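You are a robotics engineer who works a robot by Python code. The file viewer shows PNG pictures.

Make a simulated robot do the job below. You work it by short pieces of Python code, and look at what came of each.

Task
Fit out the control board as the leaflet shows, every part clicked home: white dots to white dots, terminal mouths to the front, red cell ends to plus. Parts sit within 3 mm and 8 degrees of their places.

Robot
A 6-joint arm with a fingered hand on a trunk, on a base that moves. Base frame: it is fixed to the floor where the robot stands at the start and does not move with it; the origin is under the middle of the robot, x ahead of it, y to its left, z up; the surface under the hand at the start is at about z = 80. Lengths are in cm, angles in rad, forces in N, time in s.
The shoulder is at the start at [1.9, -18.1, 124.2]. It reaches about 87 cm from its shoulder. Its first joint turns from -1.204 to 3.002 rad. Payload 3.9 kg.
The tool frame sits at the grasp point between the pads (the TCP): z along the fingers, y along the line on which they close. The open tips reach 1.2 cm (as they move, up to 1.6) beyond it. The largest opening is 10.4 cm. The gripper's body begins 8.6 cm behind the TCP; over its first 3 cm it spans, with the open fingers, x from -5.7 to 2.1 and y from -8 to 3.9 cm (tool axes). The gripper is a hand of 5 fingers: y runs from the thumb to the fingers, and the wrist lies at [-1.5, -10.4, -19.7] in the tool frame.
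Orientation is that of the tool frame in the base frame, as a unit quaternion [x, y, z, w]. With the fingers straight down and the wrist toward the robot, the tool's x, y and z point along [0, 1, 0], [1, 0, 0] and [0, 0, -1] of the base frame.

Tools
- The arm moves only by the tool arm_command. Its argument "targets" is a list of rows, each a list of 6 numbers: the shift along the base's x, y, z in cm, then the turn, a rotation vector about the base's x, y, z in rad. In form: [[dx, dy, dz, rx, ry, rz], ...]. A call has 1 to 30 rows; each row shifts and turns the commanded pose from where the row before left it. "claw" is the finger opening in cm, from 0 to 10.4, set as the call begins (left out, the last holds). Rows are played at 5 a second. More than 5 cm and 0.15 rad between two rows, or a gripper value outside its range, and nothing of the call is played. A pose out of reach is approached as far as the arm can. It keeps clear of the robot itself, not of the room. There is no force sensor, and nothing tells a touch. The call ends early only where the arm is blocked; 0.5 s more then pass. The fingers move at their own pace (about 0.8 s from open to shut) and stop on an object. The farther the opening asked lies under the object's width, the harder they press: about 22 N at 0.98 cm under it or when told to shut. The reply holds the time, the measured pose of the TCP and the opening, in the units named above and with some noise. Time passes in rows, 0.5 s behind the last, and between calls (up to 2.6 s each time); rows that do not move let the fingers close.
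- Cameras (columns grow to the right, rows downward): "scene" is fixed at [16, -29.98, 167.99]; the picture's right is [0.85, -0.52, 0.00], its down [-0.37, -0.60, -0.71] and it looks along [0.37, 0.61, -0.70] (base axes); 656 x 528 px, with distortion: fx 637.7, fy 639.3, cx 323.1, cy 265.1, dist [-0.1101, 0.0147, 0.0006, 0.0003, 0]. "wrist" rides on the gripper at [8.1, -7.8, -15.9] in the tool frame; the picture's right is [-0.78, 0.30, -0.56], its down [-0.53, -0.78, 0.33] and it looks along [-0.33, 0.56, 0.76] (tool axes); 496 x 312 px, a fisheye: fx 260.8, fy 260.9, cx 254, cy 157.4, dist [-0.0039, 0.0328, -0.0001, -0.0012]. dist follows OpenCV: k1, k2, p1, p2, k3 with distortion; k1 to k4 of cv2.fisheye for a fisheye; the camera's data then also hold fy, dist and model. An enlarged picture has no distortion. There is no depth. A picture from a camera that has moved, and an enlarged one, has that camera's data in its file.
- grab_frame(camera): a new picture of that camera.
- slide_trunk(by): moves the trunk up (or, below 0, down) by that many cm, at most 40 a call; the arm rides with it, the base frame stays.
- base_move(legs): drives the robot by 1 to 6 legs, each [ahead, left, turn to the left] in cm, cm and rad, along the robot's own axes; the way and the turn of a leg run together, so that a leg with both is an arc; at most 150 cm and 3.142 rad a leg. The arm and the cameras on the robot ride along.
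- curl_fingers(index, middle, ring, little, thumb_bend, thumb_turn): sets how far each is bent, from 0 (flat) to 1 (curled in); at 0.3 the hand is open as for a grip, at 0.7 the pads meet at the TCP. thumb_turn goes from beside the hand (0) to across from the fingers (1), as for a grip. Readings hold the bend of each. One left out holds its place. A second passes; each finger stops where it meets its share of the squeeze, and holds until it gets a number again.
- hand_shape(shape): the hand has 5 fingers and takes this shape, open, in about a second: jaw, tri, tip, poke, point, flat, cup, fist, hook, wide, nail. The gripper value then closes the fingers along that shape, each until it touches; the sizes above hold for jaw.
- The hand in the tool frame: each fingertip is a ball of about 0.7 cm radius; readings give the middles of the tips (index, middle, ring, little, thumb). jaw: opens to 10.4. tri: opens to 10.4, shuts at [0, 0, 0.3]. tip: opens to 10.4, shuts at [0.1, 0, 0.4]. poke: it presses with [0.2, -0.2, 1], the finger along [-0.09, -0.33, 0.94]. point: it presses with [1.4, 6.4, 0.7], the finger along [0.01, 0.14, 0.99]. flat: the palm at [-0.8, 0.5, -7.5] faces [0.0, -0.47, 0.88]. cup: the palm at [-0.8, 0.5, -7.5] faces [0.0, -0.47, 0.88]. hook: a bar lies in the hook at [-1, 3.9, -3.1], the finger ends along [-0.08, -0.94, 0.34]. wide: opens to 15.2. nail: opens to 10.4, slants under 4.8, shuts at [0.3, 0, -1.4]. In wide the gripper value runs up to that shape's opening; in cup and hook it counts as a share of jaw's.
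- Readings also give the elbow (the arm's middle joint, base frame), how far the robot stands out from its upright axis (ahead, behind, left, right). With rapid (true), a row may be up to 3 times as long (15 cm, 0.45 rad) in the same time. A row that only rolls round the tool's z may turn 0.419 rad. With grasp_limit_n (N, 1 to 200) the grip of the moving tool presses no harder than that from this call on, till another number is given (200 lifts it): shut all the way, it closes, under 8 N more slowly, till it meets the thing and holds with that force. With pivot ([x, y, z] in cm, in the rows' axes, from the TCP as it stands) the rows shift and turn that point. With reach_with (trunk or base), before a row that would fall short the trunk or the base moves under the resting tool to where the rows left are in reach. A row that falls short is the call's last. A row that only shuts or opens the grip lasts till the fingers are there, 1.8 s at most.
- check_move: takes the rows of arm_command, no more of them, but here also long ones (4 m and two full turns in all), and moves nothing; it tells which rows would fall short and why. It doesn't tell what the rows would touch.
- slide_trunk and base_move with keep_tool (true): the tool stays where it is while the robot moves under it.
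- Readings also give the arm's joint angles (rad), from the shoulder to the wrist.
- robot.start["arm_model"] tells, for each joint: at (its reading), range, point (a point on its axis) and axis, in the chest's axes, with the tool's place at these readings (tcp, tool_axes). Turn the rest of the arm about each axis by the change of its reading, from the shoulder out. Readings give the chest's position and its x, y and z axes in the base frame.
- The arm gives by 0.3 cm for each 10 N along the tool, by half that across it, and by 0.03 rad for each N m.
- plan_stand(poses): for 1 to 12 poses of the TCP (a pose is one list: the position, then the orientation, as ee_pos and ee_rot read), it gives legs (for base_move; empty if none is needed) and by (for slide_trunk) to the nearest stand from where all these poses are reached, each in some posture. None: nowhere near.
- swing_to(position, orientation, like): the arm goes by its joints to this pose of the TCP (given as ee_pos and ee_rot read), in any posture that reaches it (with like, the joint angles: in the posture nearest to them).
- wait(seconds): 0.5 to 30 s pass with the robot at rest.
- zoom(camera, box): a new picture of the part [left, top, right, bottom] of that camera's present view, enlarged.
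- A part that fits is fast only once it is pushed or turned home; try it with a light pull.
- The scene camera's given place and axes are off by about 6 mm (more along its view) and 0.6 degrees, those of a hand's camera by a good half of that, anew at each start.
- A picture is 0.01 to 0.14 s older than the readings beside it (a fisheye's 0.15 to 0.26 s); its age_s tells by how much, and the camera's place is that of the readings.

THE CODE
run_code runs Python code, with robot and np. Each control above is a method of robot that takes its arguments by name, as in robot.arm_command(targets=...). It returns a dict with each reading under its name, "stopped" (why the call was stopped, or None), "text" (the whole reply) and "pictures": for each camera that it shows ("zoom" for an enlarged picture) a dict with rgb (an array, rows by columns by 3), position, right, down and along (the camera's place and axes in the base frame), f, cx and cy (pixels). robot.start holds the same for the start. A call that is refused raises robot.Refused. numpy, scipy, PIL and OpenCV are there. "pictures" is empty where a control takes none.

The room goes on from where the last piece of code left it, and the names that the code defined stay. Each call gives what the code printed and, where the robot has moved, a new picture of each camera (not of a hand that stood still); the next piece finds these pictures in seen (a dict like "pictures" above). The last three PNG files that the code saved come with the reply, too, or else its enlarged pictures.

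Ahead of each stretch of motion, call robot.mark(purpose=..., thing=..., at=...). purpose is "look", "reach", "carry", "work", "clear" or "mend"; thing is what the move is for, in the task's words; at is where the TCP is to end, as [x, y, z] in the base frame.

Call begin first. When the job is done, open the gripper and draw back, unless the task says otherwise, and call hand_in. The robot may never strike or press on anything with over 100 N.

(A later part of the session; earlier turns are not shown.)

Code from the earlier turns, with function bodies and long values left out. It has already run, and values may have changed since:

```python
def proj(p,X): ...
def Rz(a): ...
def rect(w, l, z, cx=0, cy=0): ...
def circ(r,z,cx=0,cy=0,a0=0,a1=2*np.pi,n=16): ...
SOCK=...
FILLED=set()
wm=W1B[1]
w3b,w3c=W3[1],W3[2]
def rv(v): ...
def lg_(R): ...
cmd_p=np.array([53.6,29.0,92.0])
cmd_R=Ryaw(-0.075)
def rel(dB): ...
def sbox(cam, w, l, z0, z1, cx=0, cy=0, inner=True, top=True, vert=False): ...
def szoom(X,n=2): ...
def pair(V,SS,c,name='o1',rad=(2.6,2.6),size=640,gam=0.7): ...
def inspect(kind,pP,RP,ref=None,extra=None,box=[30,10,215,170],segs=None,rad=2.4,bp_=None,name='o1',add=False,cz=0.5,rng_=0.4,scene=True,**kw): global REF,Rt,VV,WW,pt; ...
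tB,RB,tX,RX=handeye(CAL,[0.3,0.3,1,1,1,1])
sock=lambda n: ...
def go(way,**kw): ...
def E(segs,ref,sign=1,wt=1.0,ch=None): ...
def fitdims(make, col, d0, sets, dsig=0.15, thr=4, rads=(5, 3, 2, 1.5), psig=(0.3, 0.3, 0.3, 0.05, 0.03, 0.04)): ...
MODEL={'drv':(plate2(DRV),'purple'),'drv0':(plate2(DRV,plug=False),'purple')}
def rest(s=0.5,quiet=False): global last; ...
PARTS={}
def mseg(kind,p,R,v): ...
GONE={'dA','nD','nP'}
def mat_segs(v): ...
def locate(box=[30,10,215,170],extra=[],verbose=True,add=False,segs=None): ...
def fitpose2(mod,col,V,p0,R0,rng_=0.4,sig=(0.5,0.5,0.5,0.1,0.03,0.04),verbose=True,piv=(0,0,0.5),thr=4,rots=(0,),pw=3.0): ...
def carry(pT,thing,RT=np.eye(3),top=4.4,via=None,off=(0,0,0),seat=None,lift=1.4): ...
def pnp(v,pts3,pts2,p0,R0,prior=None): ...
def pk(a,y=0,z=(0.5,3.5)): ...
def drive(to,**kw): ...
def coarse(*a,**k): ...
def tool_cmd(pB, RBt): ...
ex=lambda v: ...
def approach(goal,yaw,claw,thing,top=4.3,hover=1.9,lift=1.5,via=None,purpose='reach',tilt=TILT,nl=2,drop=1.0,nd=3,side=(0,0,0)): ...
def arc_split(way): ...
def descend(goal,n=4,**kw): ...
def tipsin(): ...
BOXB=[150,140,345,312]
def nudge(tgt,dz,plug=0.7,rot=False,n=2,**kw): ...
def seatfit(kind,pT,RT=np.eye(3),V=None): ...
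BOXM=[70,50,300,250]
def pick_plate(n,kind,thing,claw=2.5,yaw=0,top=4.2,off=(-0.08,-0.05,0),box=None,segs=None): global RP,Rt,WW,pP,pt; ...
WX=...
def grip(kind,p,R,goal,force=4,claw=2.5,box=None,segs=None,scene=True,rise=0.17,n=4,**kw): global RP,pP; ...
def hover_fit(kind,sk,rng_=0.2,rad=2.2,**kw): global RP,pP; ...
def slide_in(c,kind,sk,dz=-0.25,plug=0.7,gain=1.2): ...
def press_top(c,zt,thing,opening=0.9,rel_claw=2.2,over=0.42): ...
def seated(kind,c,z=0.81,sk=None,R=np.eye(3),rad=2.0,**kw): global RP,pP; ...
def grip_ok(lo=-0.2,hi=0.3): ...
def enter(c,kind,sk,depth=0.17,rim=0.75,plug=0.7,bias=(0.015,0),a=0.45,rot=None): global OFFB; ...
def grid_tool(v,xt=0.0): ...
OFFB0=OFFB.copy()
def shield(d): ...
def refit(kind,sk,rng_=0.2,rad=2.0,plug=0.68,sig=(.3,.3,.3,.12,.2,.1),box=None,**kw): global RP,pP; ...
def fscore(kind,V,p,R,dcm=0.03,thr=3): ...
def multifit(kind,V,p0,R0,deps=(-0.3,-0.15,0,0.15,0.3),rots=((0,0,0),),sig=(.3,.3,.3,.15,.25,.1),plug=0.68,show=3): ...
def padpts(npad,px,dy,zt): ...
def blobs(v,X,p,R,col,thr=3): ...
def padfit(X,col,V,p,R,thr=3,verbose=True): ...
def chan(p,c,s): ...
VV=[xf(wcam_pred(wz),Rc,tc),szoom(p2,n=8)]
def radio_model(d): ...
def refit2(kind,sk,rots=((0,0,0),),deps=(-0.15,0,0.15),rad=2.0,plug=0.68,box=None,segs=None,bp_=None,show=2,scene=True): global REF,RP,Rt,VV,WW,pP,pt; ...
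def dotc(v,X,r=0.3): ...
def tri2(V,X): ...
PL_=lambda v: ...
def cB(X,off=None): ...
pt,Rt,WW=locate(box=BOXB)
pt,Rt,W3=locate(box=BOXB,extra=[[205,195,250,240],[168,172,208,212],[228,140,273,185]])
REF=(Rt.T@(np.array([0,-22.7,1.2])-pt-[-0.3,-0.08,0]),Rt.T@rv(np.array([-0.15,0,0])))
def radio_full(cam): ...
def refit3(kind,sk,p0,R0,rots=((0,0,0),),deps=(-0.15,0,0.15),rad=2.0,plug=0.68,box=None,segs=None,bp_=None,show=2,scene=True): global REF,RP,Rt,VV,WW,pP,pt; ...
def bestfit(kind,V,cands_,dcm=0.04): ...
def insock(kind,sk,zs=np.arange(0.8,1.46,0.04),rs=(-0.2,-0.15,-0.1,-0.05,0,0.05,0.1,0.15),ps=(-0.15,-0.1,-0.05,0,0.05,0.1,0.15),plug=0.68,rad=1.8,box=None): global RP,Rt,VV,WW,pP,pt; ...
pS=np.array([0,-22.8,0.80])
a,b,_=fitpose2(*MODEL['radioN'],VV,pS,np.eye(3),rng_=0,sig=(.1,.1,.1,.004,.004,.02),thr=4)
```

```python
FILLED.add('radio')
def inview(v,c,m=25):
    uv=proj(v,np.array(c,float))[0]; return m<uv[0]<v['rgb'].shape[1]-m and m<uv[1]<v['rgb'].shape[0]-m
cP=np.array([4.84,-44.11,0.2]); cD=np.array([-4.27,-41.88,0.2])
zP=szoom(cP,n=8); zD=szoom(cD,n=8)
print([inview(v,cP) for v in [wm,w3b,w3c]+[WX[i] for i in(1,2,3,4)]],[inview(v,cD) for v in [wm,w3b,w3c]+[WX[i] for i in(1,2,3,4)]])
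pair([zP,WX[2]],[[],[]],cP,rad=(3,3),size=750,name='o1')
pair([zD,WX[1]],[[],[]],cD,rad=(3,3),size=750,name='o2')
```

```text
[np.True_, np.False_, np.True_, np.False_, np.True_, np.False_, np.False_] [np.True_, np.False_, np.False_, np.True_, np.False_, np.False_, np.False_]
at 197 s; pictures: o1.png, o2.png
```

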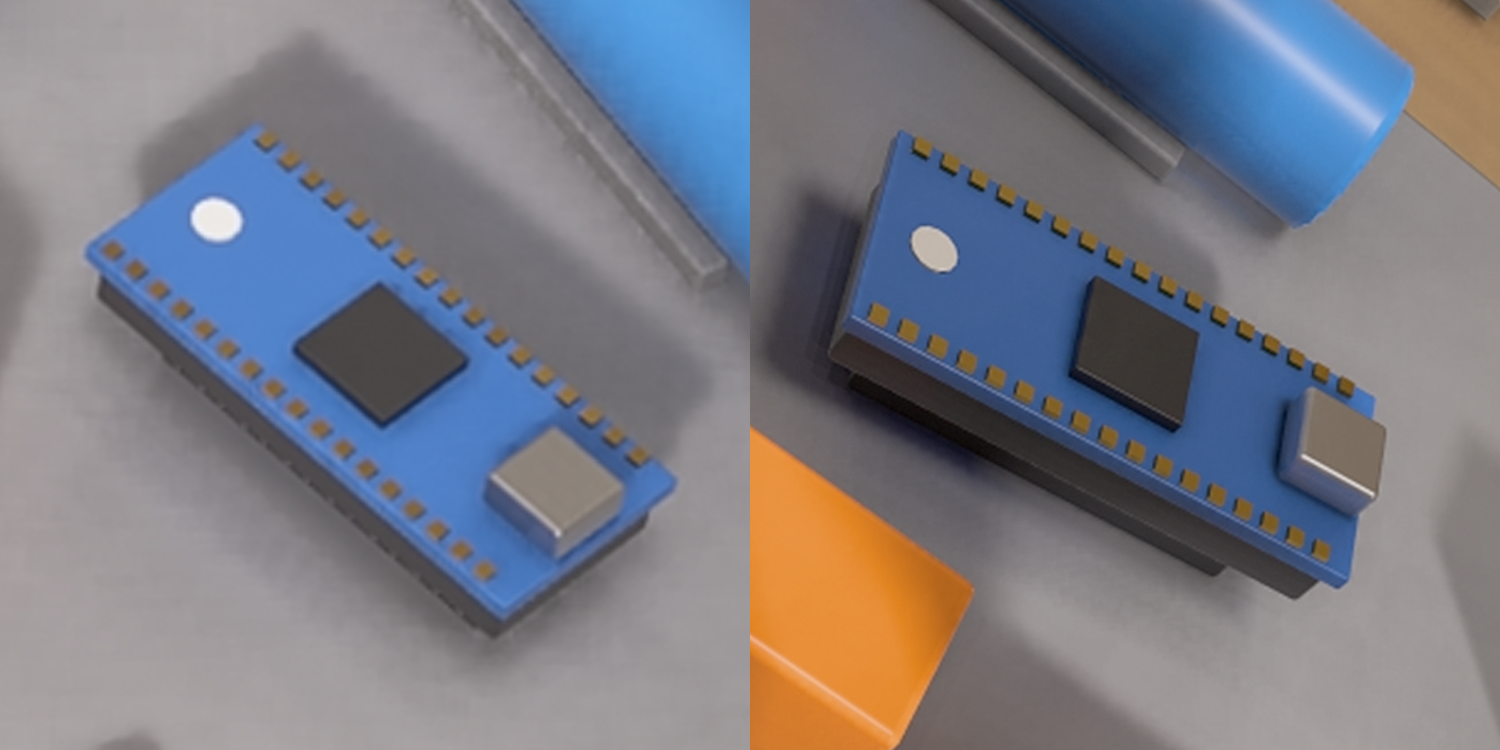

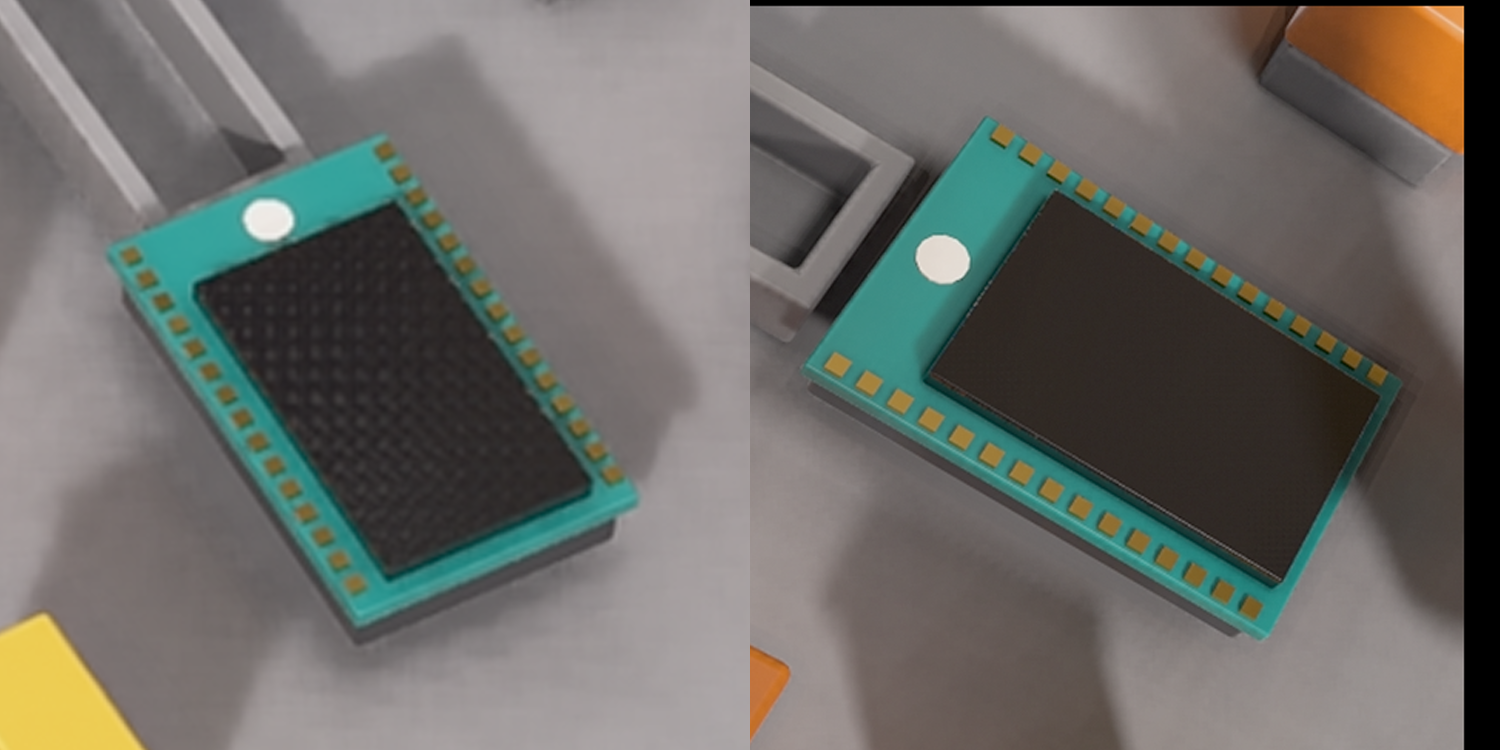

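```python
def pix2B(v,c,rad,size,xy,z):
    uv=proj(v,np.array(c,float))[0]; pr=rad*v['f']/((np.array(c)-v['position'])@v['along']); up=size/(2*pr)
    u_,v_=uv+(np.array(xy)-size/2)/up; d=v['along']+v['right']*(u_-v['cx'])/v['f']+v['down']*(v_-v['cy'])/v['f']
    return v['position']+d*(z-v['position'][2])/d[2]
def loc(X,p,yaw): return (Rz(yaw).T@(X-p)).round(2)
pP0=np.array([4.841,-44.112,-0.38]); pD0=np.array([-4.274,-41.875,-0.38])
for n,xy,z in(('c1',(256,126),.28),('c2',(86,246),.28),('c3',(505,610),.28),('c4',(677,480),.28),('dot',(217,219),.31),('pad',(112,249),.31),('pad',(486,570),.31),('pad',(637,456),.31),('chip',(380,283),.4),('chip',(383,418),.4),('usb',(553,427),.56),('usb',(558,533),.56)):
    print(n,loc(pix2B(zP,cP,3,750,xy,z),pP0,0.2))
for n,xy,z in(('c1',(385,134),.28),('c2',(108,247),.28),('c3',(362,616),.28),('c4',(638,493),.28),('dot',(268,219),.31),('pad',(130,256),.31),('pad',(355,583),.31),('pad',(612,473),.31),('scr',(396,202),.42),('scr',(390,570),.42)):
    print(n,loc(pix2B(zD,cD,3,750,xy,z),pD0,-0.02))
```

```text
c1 [1.03 2.32 0.66]
c2 [-0.92  2.33  0.66]
c3 [-0.93 -2.27  0.66]
c4 [ 1.05 -2.26  0.66]
dot [0.08 1.84 0.69]
pad [-0.8   2.16  0.69]
pad [-0.79 -1.92  0.69]
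pad [ 0.96 -1.91  0.69]
chip [0.57 0.52 0.78]
chip [-0.39 -0.42  0.78]
usb [ 0.49 -1.4   0.94]
usb [-0.24 -2.14  0.94]
c1 [1.26 1.98 0.66]
c2 [-1.32  1.99  0.66]
c3 [-1.3  -2.01  0.66]
c4 [ 1.26 -1.97  0.66]
dot [-0.04  1.64  0.69]
pad [-1.22  1.82  0.69]
pad [-1.2  -1.73  0.69]
pad [ 1.16 -1.73  0.69]
scr [0.93 1.26 0.8 ]
scr [-0.94 -1.81  0.8 ]
at 197 s; pictures: none, as the robot has not moved
```

```python
def plate3(npad,nbox):
    def make(d):
        w,l,pitch,px,y0,dy,pw,pl,hw,hl=d[:10]; zt=0.66
        def f(cam):
            near=np.linalg.norm(cam)<40
            S=E(sbox(cam,w,l,zt-0.16,zt,inner=False,vert=True),(0,0,zt-0.08))+E(circ(0.205,zt+0.03,0,dy,n=10),(0,dy,zt+0.03),-1,2 if near else 1)
            for k in range(npad):
                for s in(-1,1):
                    y=y0-k*pitch; S+=E(rect(0.15,0.15,zt+0.02,s*px,y),(s*px,y,zt+0.02),-1,0.5 if near else 0.3)
            for j in range(nbox):
                bw,bl,by,bz=d[10+4*j:14+4*j]; S+=E(sbox(cam,bw,bl,zt,bz,0,by,inner=False,vert=False),(0,by,(zt+bz)/2),-1,1.0)
            return S
        return f
    return make
VP=[zP,WX[2],wm,w3c]; VD=[zD,WX[1],wm]
pP1=pP0+Rz(0.2)@[0.065,0.03,0]; pD1=pD0+Rz(-0.02)@[-0.025,0,0]
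dP,ps=fitdims(plate3(17,2),'blue',[2.0,4.6,0.254,0.87,2.13,1.81,0.9,3.5,1.8,4.4,0.98,0.98,0.02,0.78,0.74,0.74,-1.8,0.94],[(VP,pP1,Rz(0.2))],dsig=0.08,thr=4,rads=(3,2,2,1.5),psig=(0.2,0.2,0.1,0.003,0.003,0.05))
MODEL['proc']=(plate3(17,2)(dP),'blue'); PARTS['proc']=('proc',)+ps[0]
pair(VP[:2],[[mseg('proc',*ps[0],v)] for v in VP[:2]],cP,rad=(3,3),size=750,name='o1')
dD_,ps=fitdims(plate3(15,1),'teal',[2.6,4.0,0.254,1.18,1.82,1.64,1.1,2.3,2.4,3.8,1.9,3.07,-0.27,0.8],[(VD,pD1,Rz(-0.02))],dsig=0.08,thr=4,rads=(3,2,2,1.5),psig=(0.2,0.2,0.1,0.003,0.003,0.05))
MODEL['disp']=(plate3(15,1)(dD_),'teal'); PARTS['disp']=('disp',)+ps[0]
pair(VD[:2],[[mseg('disp',*ps[0],v)] for v in VD[:2]],cD,rad=(3,3),size=750,name='o2')
```

```text
dims [ 1.983  4.54   0.254  0.891  2.109  1.819  0.9    3.5    1.8    4.4    0.972  0.986  0.022  0.815  0.816  0.832 -1.811  0.988]
  pose [  4.89  -44.073  -0.336] [0.003 0.    0.2  ]
dims [ 2.586  3.99   0.255  1.168  1.805  1.634  1.1    2.3    2.4    3.8    1.877  3.087 -0.298  0.893]
  pose [ -4.307 -41.872  -0.359] [-0.002  0.    -0.022]
at 197 s; pictures: o1.png, o2.png
```

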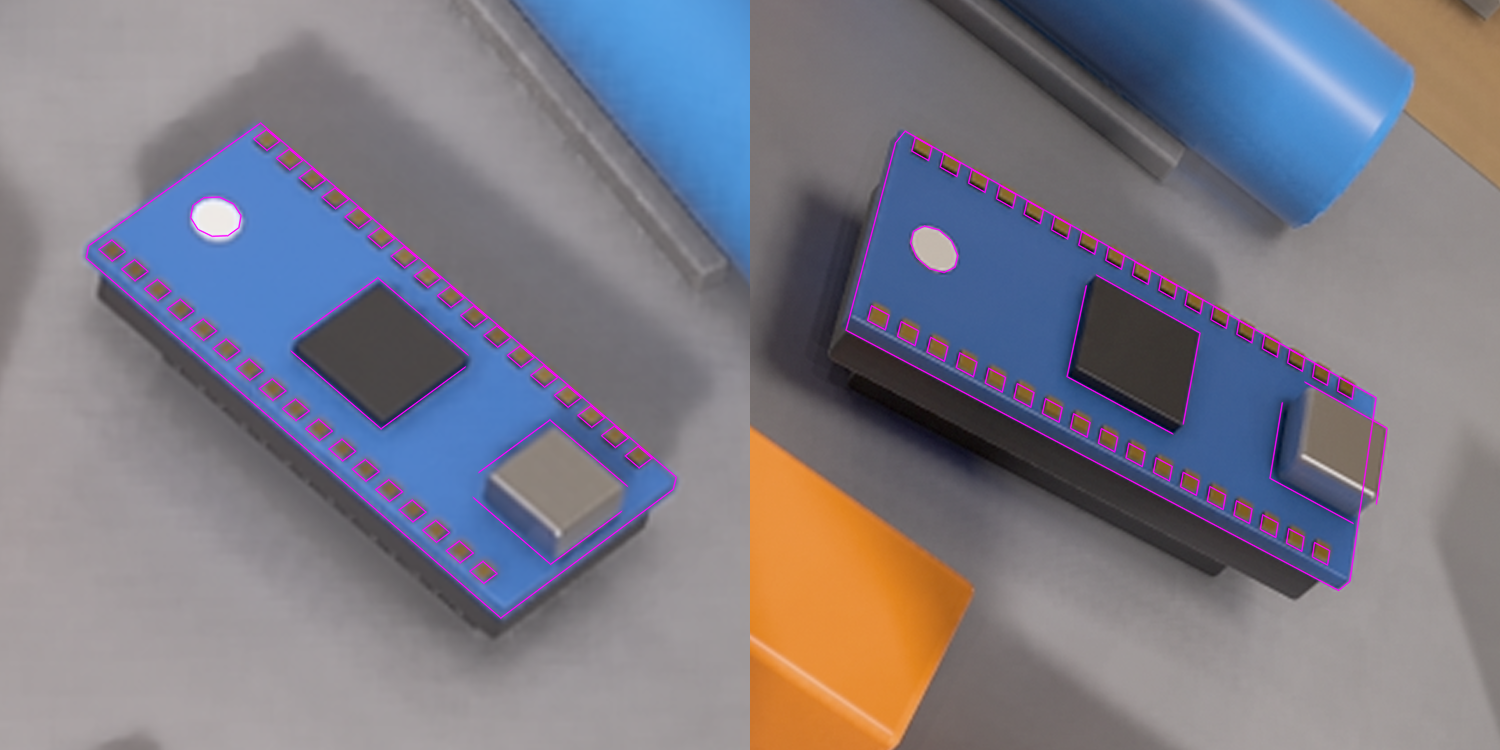

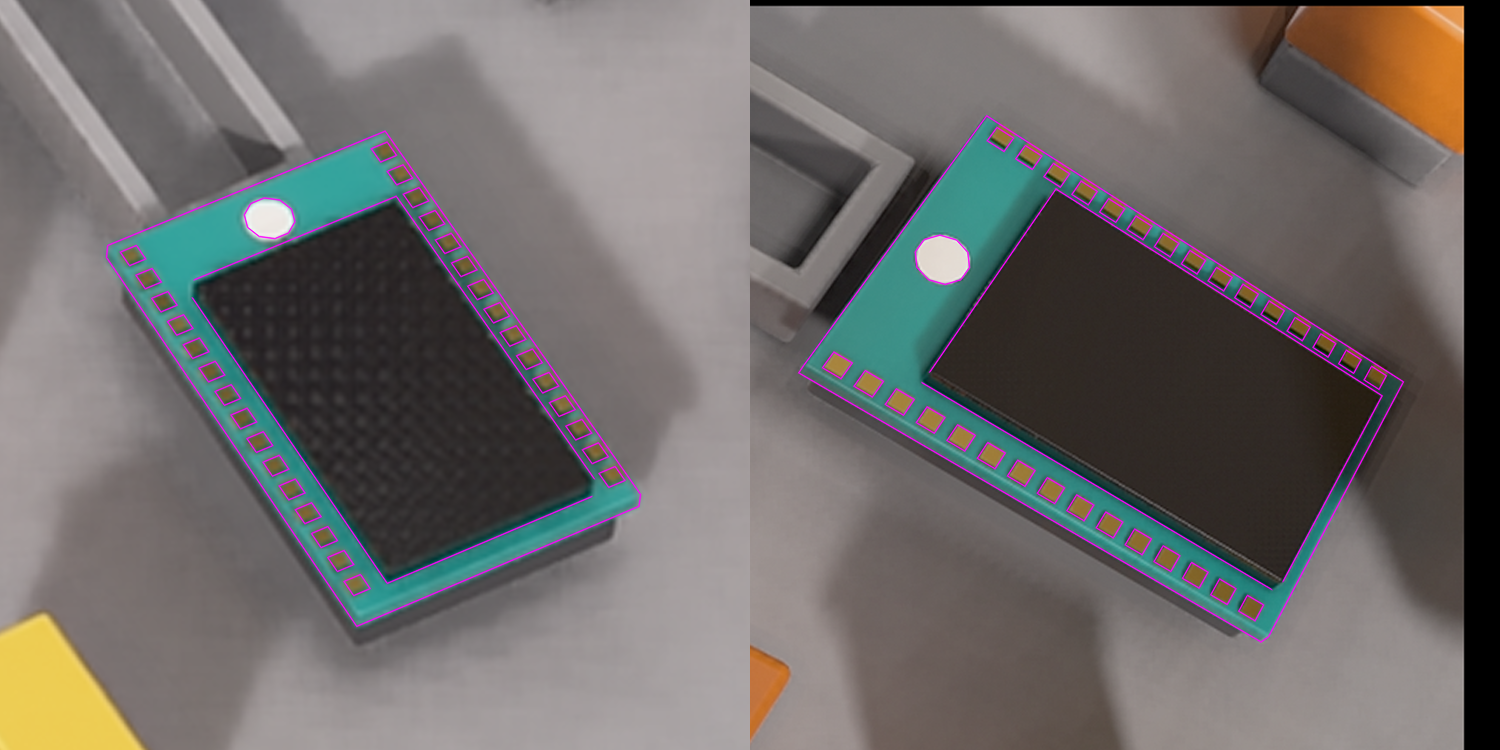

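```python
_,p,R=PARTS['proc']
for xy in((98,388),(467,577),(80,358),(547,600)):
    print(loc(pix2B(WX[2],cP,3,750,xy,-1.02 if xy[1] in(388,577) else -0.34),p,0.2))
OFFB=OFFB0.copy()
goal=pick_plate('proc','proc','processor',claw=2.8,yaw=0.2,top=4.4,off=(-0.08,-0.05,0))
pP,RP=inspect('proc',p,R,box=BOXM,segs=mat_segs,rng_=0.1,rad=3.5,sig=(.1,.1,.05,.02,.02,.03),thr=3,cz=1.0,bp_=[205,155,295,250]); tipsin()
zr=szoom([0,-22.8,1.2],n=4); a,b,SS=fitpose2(*MODEL['radioN'],[zr],pS,np.eye(3),rng_=0,sig=(.1,.1,.01,.02,.02,.02),thr=4)
pair([zr],[[SS[0]]],pS,rad=(2.5,),size=600,name='o2')
```

```text
[-0.46  1.77 -0.68]
[-0.44 -1.75 -0.68]
[-0.86  2.18 -0.  ]
[-0.86 -2.18 -0.  ]
t 201.7 ee [66.32 15.57 83.6 ] ee-cmd [ 0.104  0.157 -0.04 ] [-0.002  0.001  0.001] w 2.53 tips [-0.05, 2.08, 0.42] [0.0, -2.21, 0.22]
fit [ 0.038  0.092 -0.042 -0.002  0.001  0.   ] (586, 0.29, 0.88) | tool in B [  4.863 -44.051   1.956] [ 0.003 -0.035  0.201] by reading [  4.901 -43.959   1.914]
fit [ 0.038  0.092 -0.042 -0.002  0.001  0.   ] (584, 0.29, 0.88) | tool in B [  4.863 -44.051   1.956] [ 0.003 -0.035  0.201] by reading [  4.901 -43.959   1.914]
part [  4.896 -44.083  -0.332] rot [ 0.003 -0.001  0.198] | seen [0.61, 0.66] med 0.2
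in tool [-0.038 -0.054  2.287] [ 0.003  0.034 -0.003]
tips in part [[2.07, -0.0, 1.94], [-2.22, 0.04, 1.99]] w 2.53
part [  0.025 -22.735   0.801] rot [ 0.005 -0.008  0.003] | seen [0.79] med 0.32
at 202 s; pictures: scene, wrist, o1.png, o2.png
```

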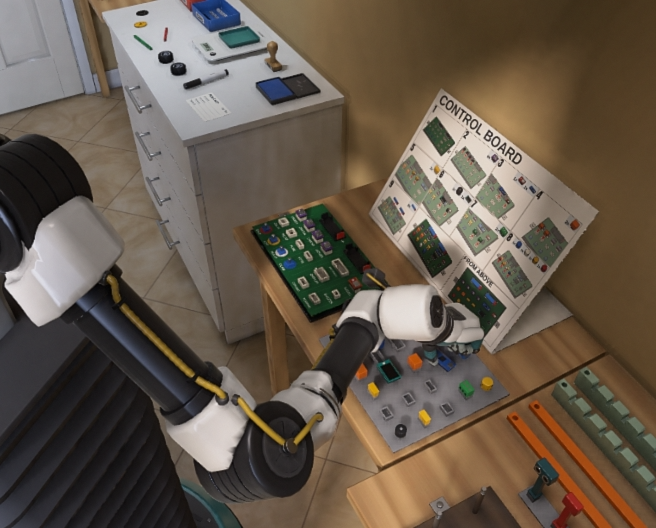

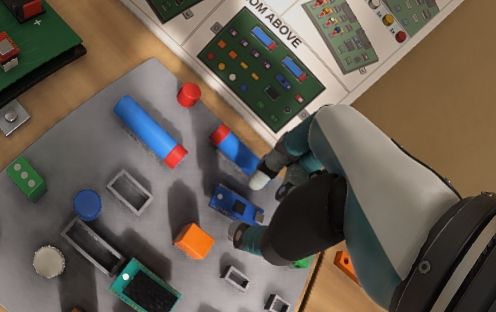

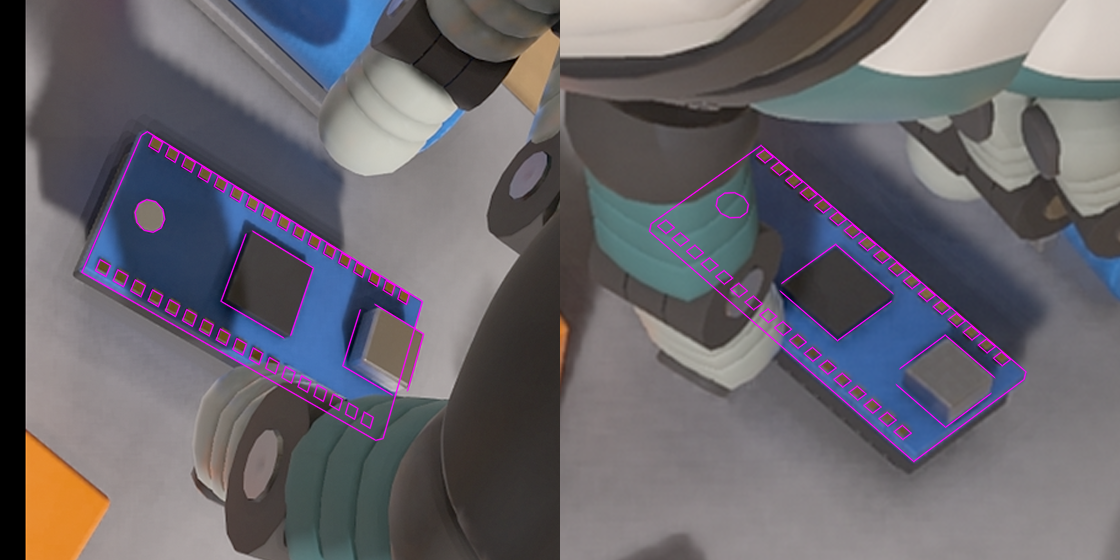

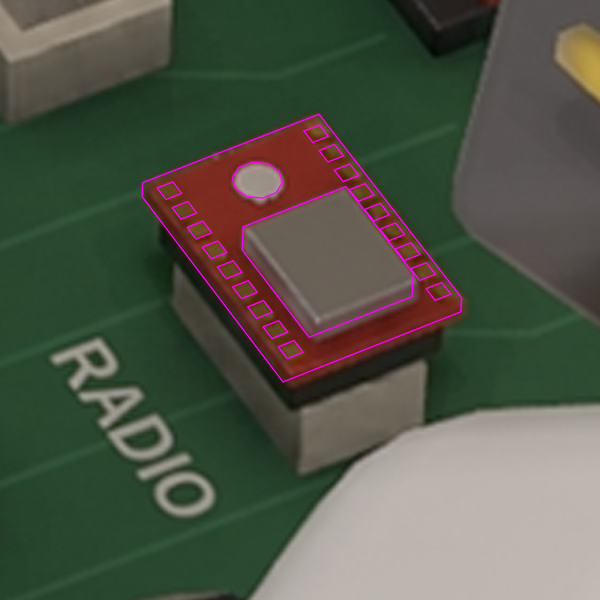

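```python
BOXL=[205,155,295,250]
p,R=pP.copy(),RP.copy(); goal=p+[0.03,-0.03,0.57]
grip('proc',p,R,goal,force=4,claw=2.8,bp_=BOXL); grip_ok(); print('tool',pt)
```

```text
t 204.6 ee [66.46 15.47 81.94] ee-cmd [0.186 0.123 0.018] [-0.002  0.001  0.001] w 1.13 tips [0.12, 1.29, 0.44] [-0.01, -1.53, 0.35]
fit [ 0.139  0.074  0.011 -0.003  0.001  0.   ] (610, 0.31, 0.82) | tool in B [  4.91  -44.122   0.242] [ 0.004 -0.036  0.201] by reading [  5.049 -44.048   0.254]
part [  4.844 -44.043  -0.174] rot [0.012 0.008 0.214] | seen [0.48, 0.54] med 0.29
in tool [ 0.09  -0.064  0.415] [0.013 0.043 0.013]
tips in part [[1.35, 0.01, 0.03], [-1.47, -0.08, 0.0]] w 1.13
tool [  4.91  -44.122   0.242]
at 205 s; pictures: scene, wrist, o1.png
```

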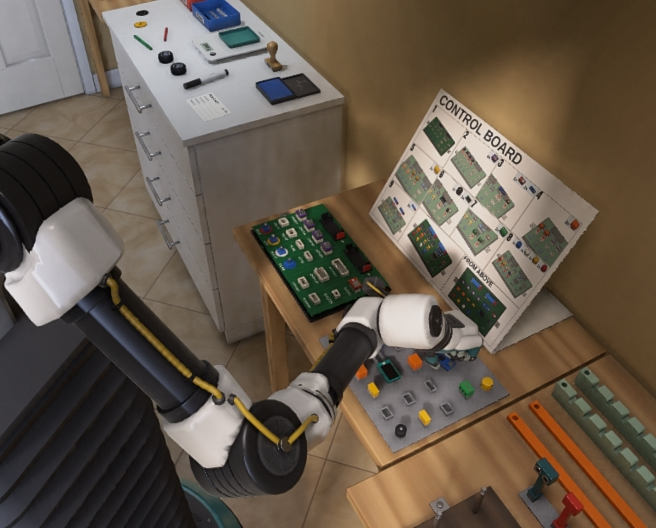

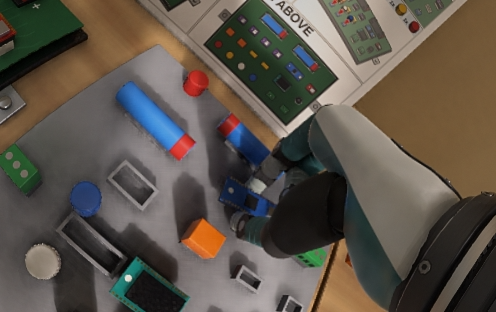

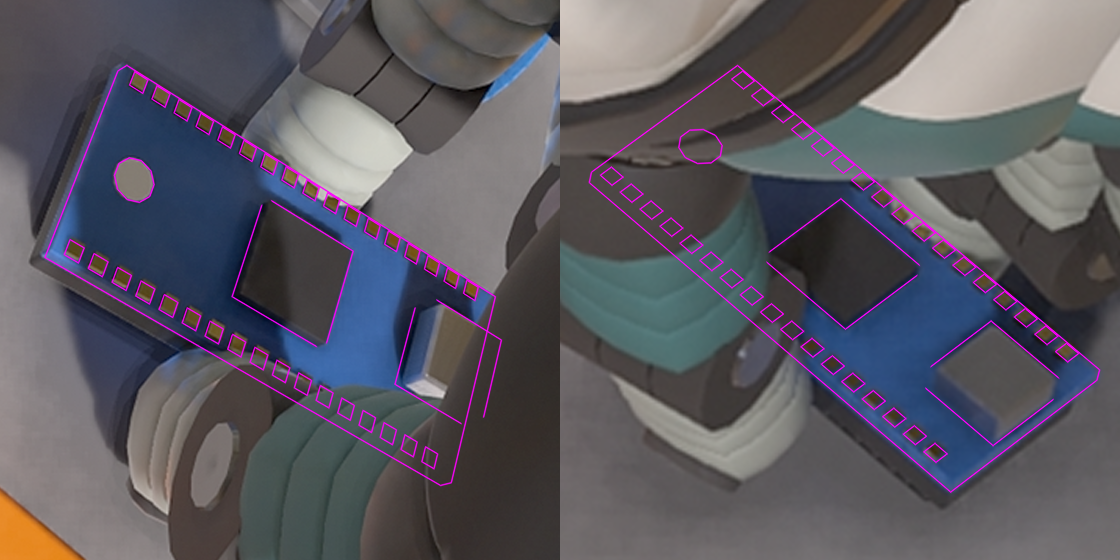

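```python
GONE.add('proc')
carry([0,-17.1,1.8],'processor',off=-OFFB,top=4.1)
hover_fit('proc','proc',rad=2.8,bp_=BOXL,thr=3)
a,b,SS=fitpose2(*MODEL['radioN'],[zr,WW[0]],pS,np.eye(3),rng_=0,sig=(.1,.1,.1,.02,.02,.02),thr=4)
```

```text
t 208.8 ee [63.36 42.67 84.03] ee-cmd [0.121 0.102 0.082] [-0.004  0.001 -0.004] w 1.14 tips [0.12, 1.29, 0.44] [0.19, -1.48, 0.22]
fit [-0.141 -0.001  0.101 -0.001 -0.    -0.001] (671, 0.24, 0.99) | tool in B [  0.011 -17.164   2.235] [-0.016 -0.042 -0.016] by reading [ -0.13  -17.166   2.335]
part [ -0.039 -17.022   1.833] rot [ 0.008 -0.    -0.043] | seen [0.49, 0.64] med 0.3
in tool [ 0.148 -0.069  0.396] [ 0.023  0.042 -0.027]
tips in part [[1.36, 0.01, 0.01], [-1.42, 0.01, 0.12]] w 1.14
tip [ -0.038 -17.016   1.133] vision-cmd [ 0.253  0.113 -0.019]
part [  0.008 -22.763   0.836] rot [ 0.005 -0.008  0.003] | seen [0.78, 0.0] med 0.3
at 209 s; pictures: scene, wrist, o1.png
```

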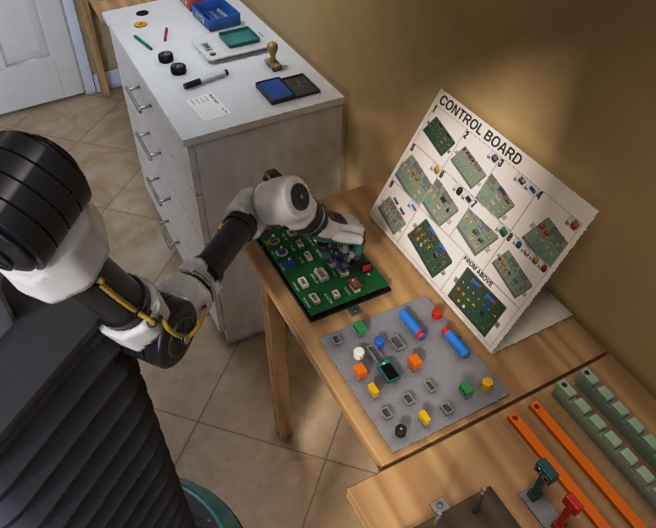

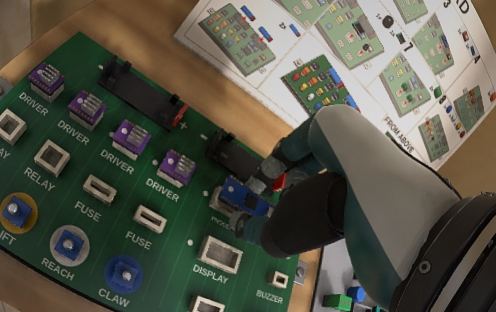

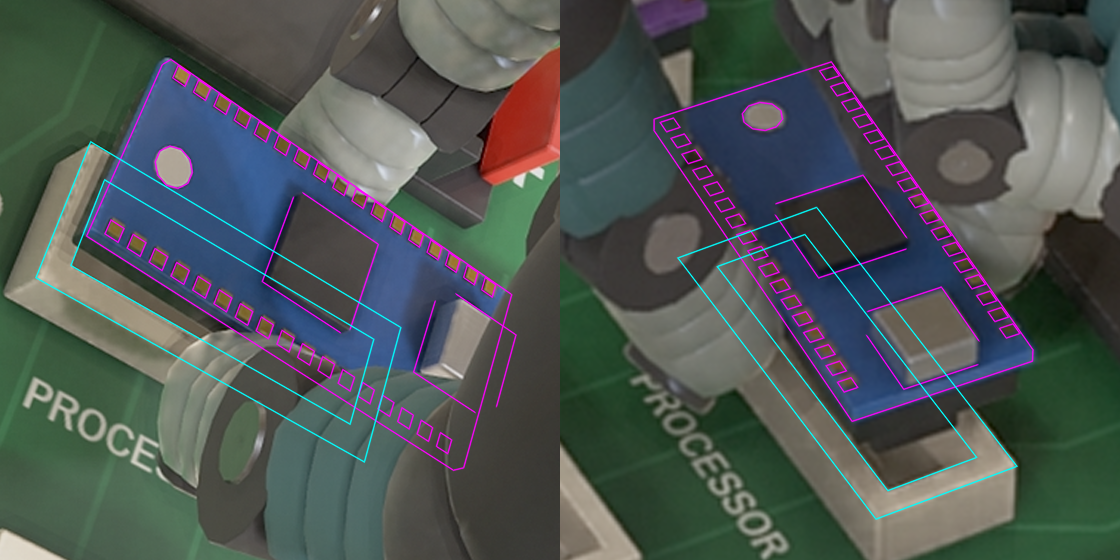

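```python
def enter2(c,kind,sk,depth=0.13,rim=0.75,plug=0.68,bias=(0.0,0),a=0.45,RT=np.eye(3),gains=(1,1,1),**kw):
    global OFFB
    m=pt-RB.T@(cmd_p-tB); OFFB=OFFB*(1-a)+m*a
    tip=pP+RP@[0,0,-plug]; d=np.array([c[0]-tip[0]+bias[0],c[1]-tip[1]+bias[1],rim-depth-tip[2]])+(m-OFFB)
    w=lg_(RT@RP.T)*np.array(gains); R1=rv(RB@w)@cmd_R; d=d-np.cross(w,tip-pt)
    n=3 if d[2]<-0.3 else 2
    go([(rel(np.r_[d[:2]*min(1,i*2/n),d[2]*i/n]),R1) for i in range(1,n+1)],quiet=True); rest(quiet=True)
    look(kind,sk,plug=plug,**kw)
def look(kind,sk,plug=0.68,rad=2.2,rng_=0.2,sig=(.25,.25,.25,.08,.06,.05),box=None,**kw):
    global pP,RP
    pP,RP=inspect(kind,None,None,ref=REF,box=box or BOXB,extra=sock(sk) if sk in SOCK else None,rad=rad,cz=0,rng_=rng_,sig=sig,thr=3,**kw); tipsin(); print('tip',pP+RP@[0,0,-plug],'vision-cmd',pt-RB.T@(cmd_p-tB))
enter2((0,-17.1),'proc','proc',rad=2.8,bp_=BOXL)
```

```text
fit [-0.025  0.035  0.06   0.    -0.001 -0.001] (675, 0.24, 0.97) | tool in B [  0.022 -17.281   1.795] [-0.014 -0.041  0.028] by reading [ -0.003 -17.246   1.855]
part [  0.001 -17.132   1.467] rot [ 0.07  -0.    -0.011] | seen [0.51, 0.64] med 0.29
in tool [ 0.155 -0.03   0.325] [ 0.084  0.04  -0.041]
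tips in part [[1.44, -0.01, -0.04], [-1.45, -0.02, 0.05]] w 1.2
tip [  0.001 -17.084   0.788] vision-cmd [0.237 0.058 0.065]
at 210 s; pictures: scene, wrist, o1.png
```

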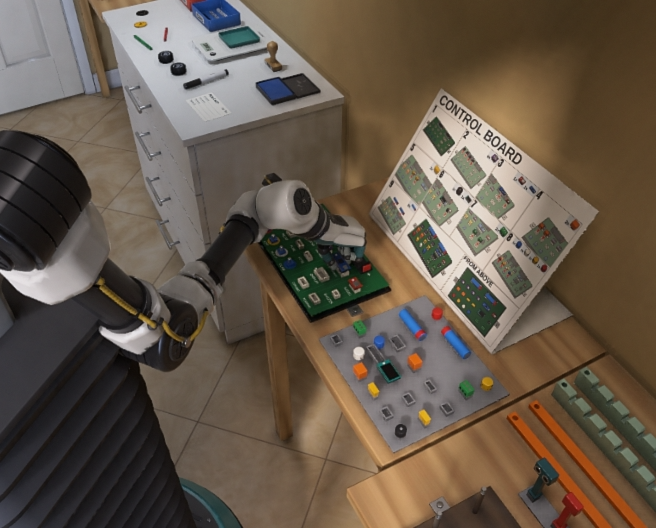

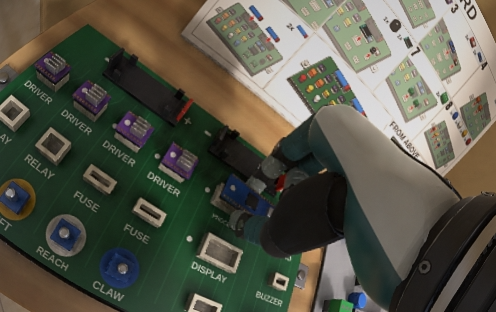

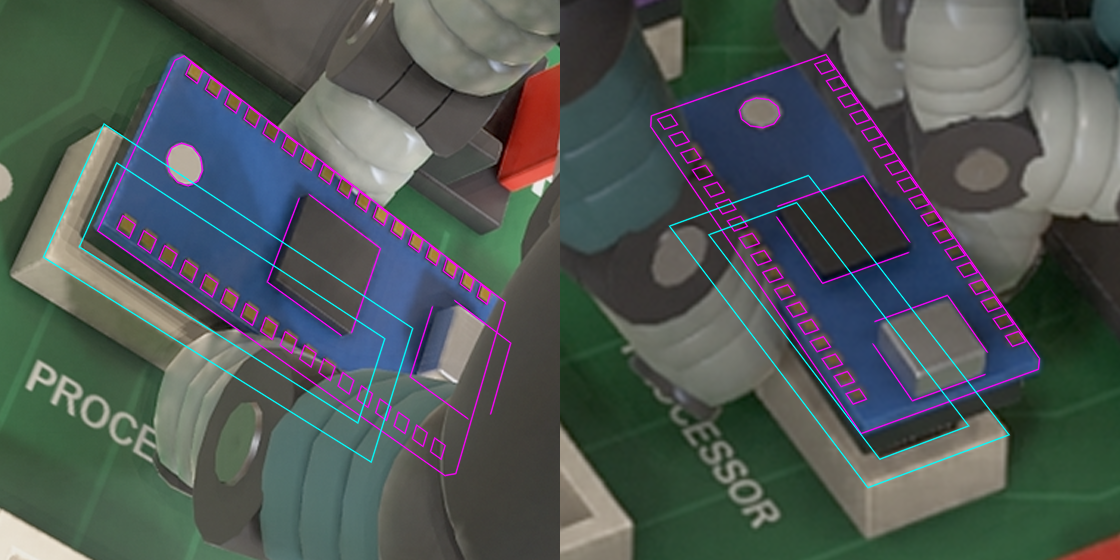

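```python
def plugsegs(v,pw,pl,hw,hl,p=None,R=None,ph=0.68):
    p=pP if p is None else p; R=RP if R is None else R; c=R.T@(v['position']-p)
    return np.array(sbox(c,pw,pl,-ph,-0.0,top=False,vert=True)+sbox(c,hw,hl,0.0,0.49,top=False,vert=False))@R.T+p
pt,Rt,W3=locate(box=BOXB,extra=[[203,172,243,212]]); zs_=szoom(pP,n=8)
def ends(v,c,name,rad=1.0,S=None):
    pair([v,v],[[],S],c,rad=(rad,rad),size=600,name=name,gam=0.5)
ends(W3[1],pP+RP@[0,1.75,-0.5],'o1',S=[plugsegs(W3[1],0.9,3.5,1.72,4.36),sock('proc')(0)])
ends(zs_,pP+RP@[0,-1.75,-0.5],'o2',S=[plugsegs(zs_,0.9,3.5,1.72,4.36),sock('proc')(0)])
```

```text
fit [-0.025  0.035  0.061  0.    -0.001 -0.001] (673, 0.24, 0.97) | tool in B [  0.022 -17.281   1.795] [-0.014 -0.041  0.028] by reading [ -0.003 -17.246   1.855]
at 210 s; pictures: o1.png, o2.png
```

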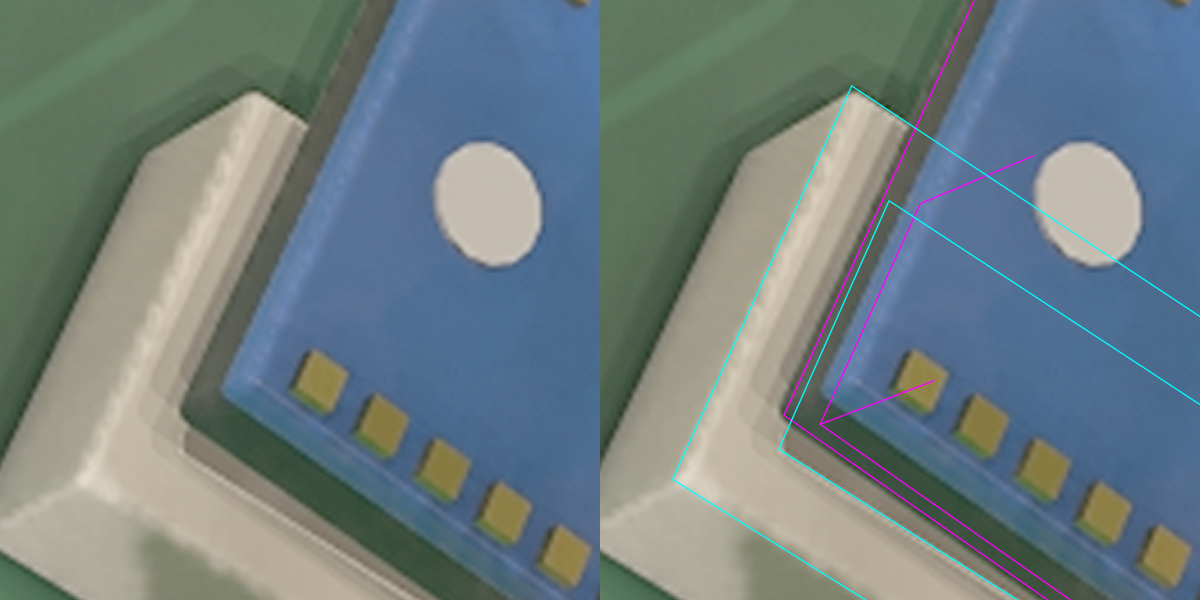

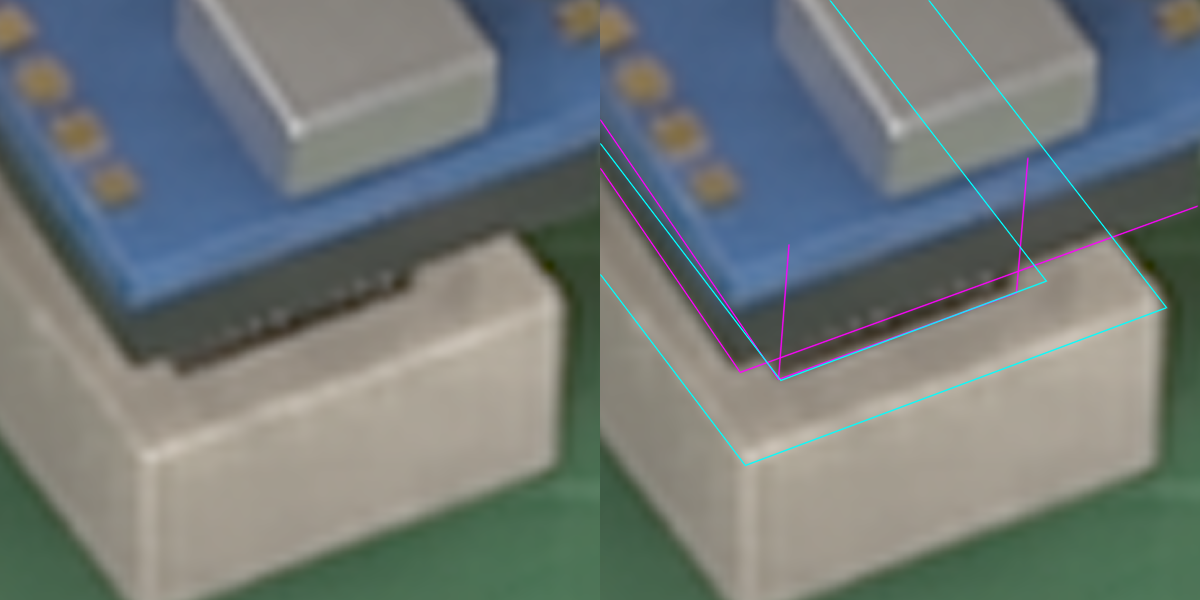

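```python
R1=rv(RB@np.array([-0.02,0,0.012]))@cmd_R
d=np.array([-0.012,-0.02,0])
go([(rel(d),R1),(rel(d+[0,0,-0.1]),R1),(rel(d+[0,0,-0.24]),R1)],quiet=True); rest(quiet=True)
look('proc','proc',rad=2.8,bp_=BOXL)
```

```text
fit [ 0.012 -0.048  0.176 -0.    -0.001  0.   ] (676, 0.25, 0.98) | tool in B [  0.008 -17.237   1.62 ] [-0.041 -0.041  0.041] by reading [  0.02  -17.285   1.795]
part [  0.01  -17.112   1.363] rot [0.042 0.012 0.007] | seen [0.5, 0.65] med 0.29
in tool [ 0.135 -0.003  0.251] [ 0.084  0.052 -0.034]
tips in part [[1.42, -0.01, -0.1], [-1.51, -0.01, -0.07]] w 1.21
tip [  0.001 -17.083   0.684] vision-cmd [0.235 0.122 0.129]
at 212 s; pictures: scene, wrist, o1.png
```

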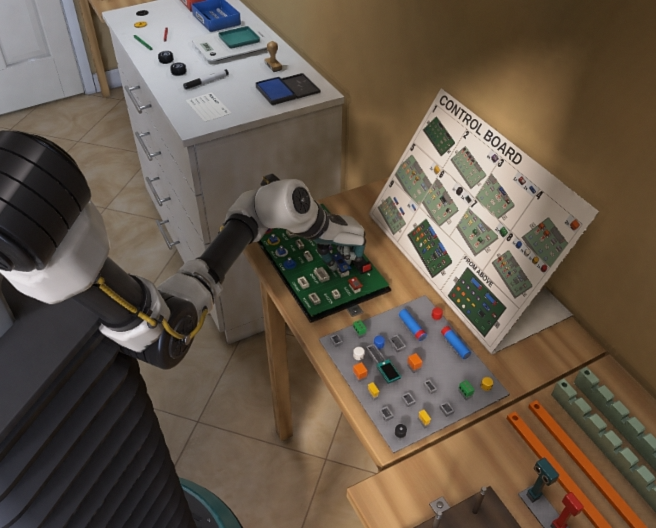

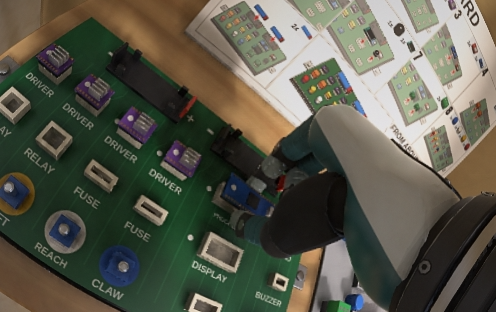

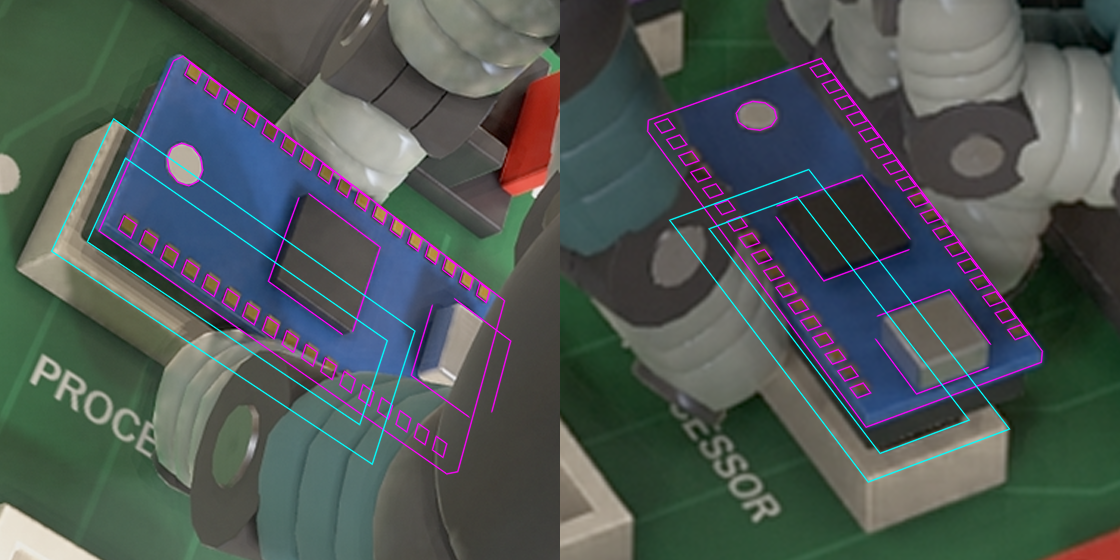

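```python
go([(rel(d),cmd_R) for d in([0,-0.05,0.07],[0,-0.12,0.06],[0,-0.12,-0.02],[0,-0.1,-0.08])],quiet=True); rest(quiet=True)
look('proc','proc',rad=2.8,bp_=BOXL)
```

```text
fit [ 0.029  0.086  0.065 -0.001 -0.     0.001] (685, 0.25, 0.99) | tool in B [  0.011 -17.369   1.571] [-0.04  -0.041  0.04 ] by reading [  0.04  -17.283   1.635]
part [  0.001 -17.234   1.331] rot [0.209 0.012 0.014] | seen [0.51, 0.7] med 0.32
in tool [ 0.145 -0.014  0.234] [ 0.25   0.048 -0.031]
tips in part [[1.4, -0.08, -0.17], [-1.49, -0.02, -0.08]] w 1.01
tip [ -0.008 -17.093   0.666] vision-cmd [0.238 0.09  0.161]
at 213 s; pictures: scene, wrist, o1.png
```

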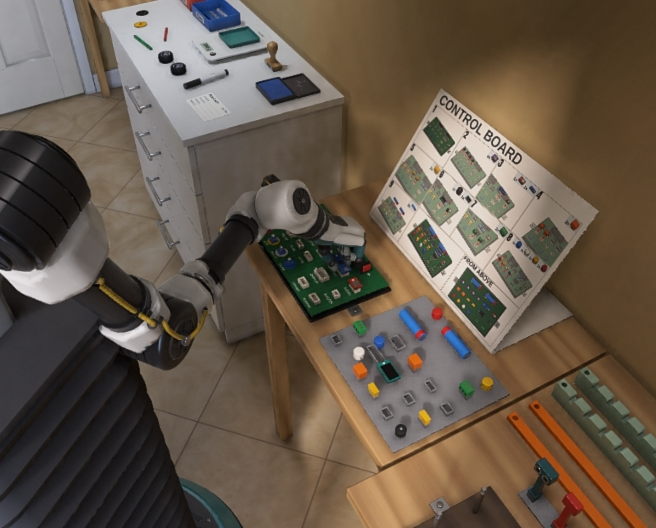

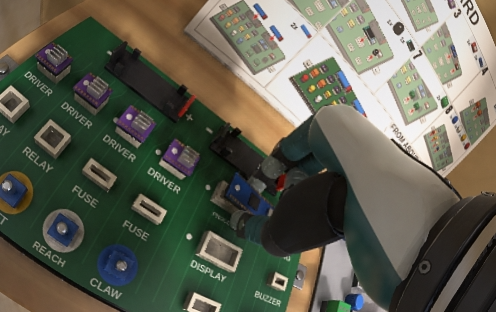

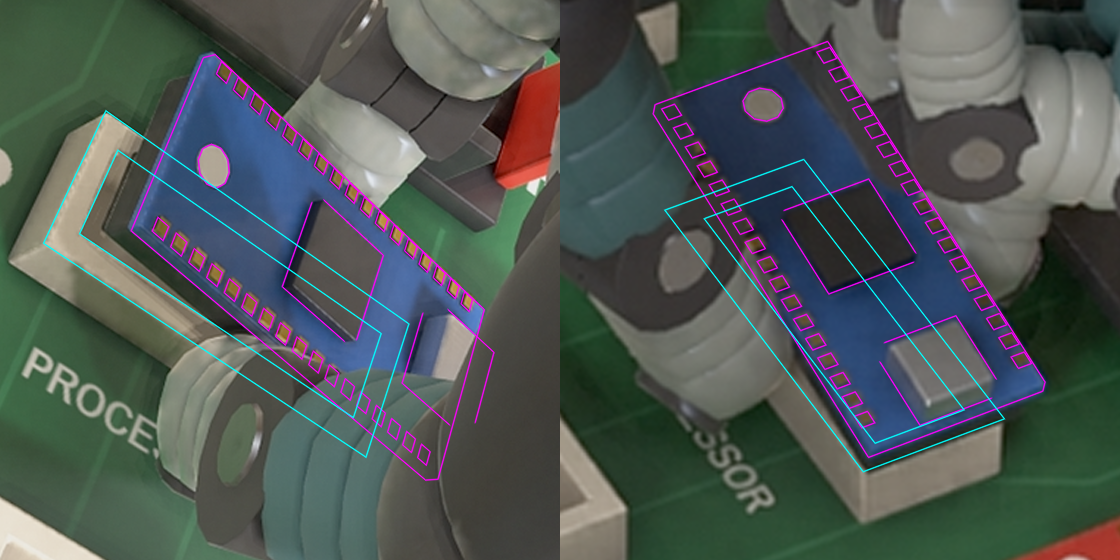

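```python
go([(rel(d),cmd_R) for d in([0,0.07,0.0],[0,0.135,0.0])],quiet=True); rest(quiet=True)
def look2(kind,sk,plug=0.68,rad=2.8,rots=(0,),**kw):
    look(kind,sk,plug=plug,rad=rad,rots=rots,sig=(.25,.25,.25,.2,.08,.05),**kw)
look2('proc','proc',bp_=BOXL,rots=(0,-0.1,-0.2,-0.3),rng_=0.1)
```

```text
fit [-0.07   0.016  0.016  0.001 -0.001 -0.001] (682, 0.25, 0.99) | tool in B [  0.    -17.308   1.549] [-0.041 -0.042  0.04 ] by reading [ -0.07  -17.292   1.565]
part [ -0.002 -17.217   1.323] rot [0.203 0.016 0.02 ] | seen [0.46, 0.67] med 0.31
in tool [ 0.1   -0.008  0.222] [ 0.244  0.053 -0.024]
tips in part [[1.39, -0.04, -0.19], [-1.41, -0.19, -0.21]] w 1.01
tip [ -0.014 -17.081   0.657] vision-cmd [0.228 0.016 0.139]
at 215 s; pictures: scene, wrist, o1.png
```

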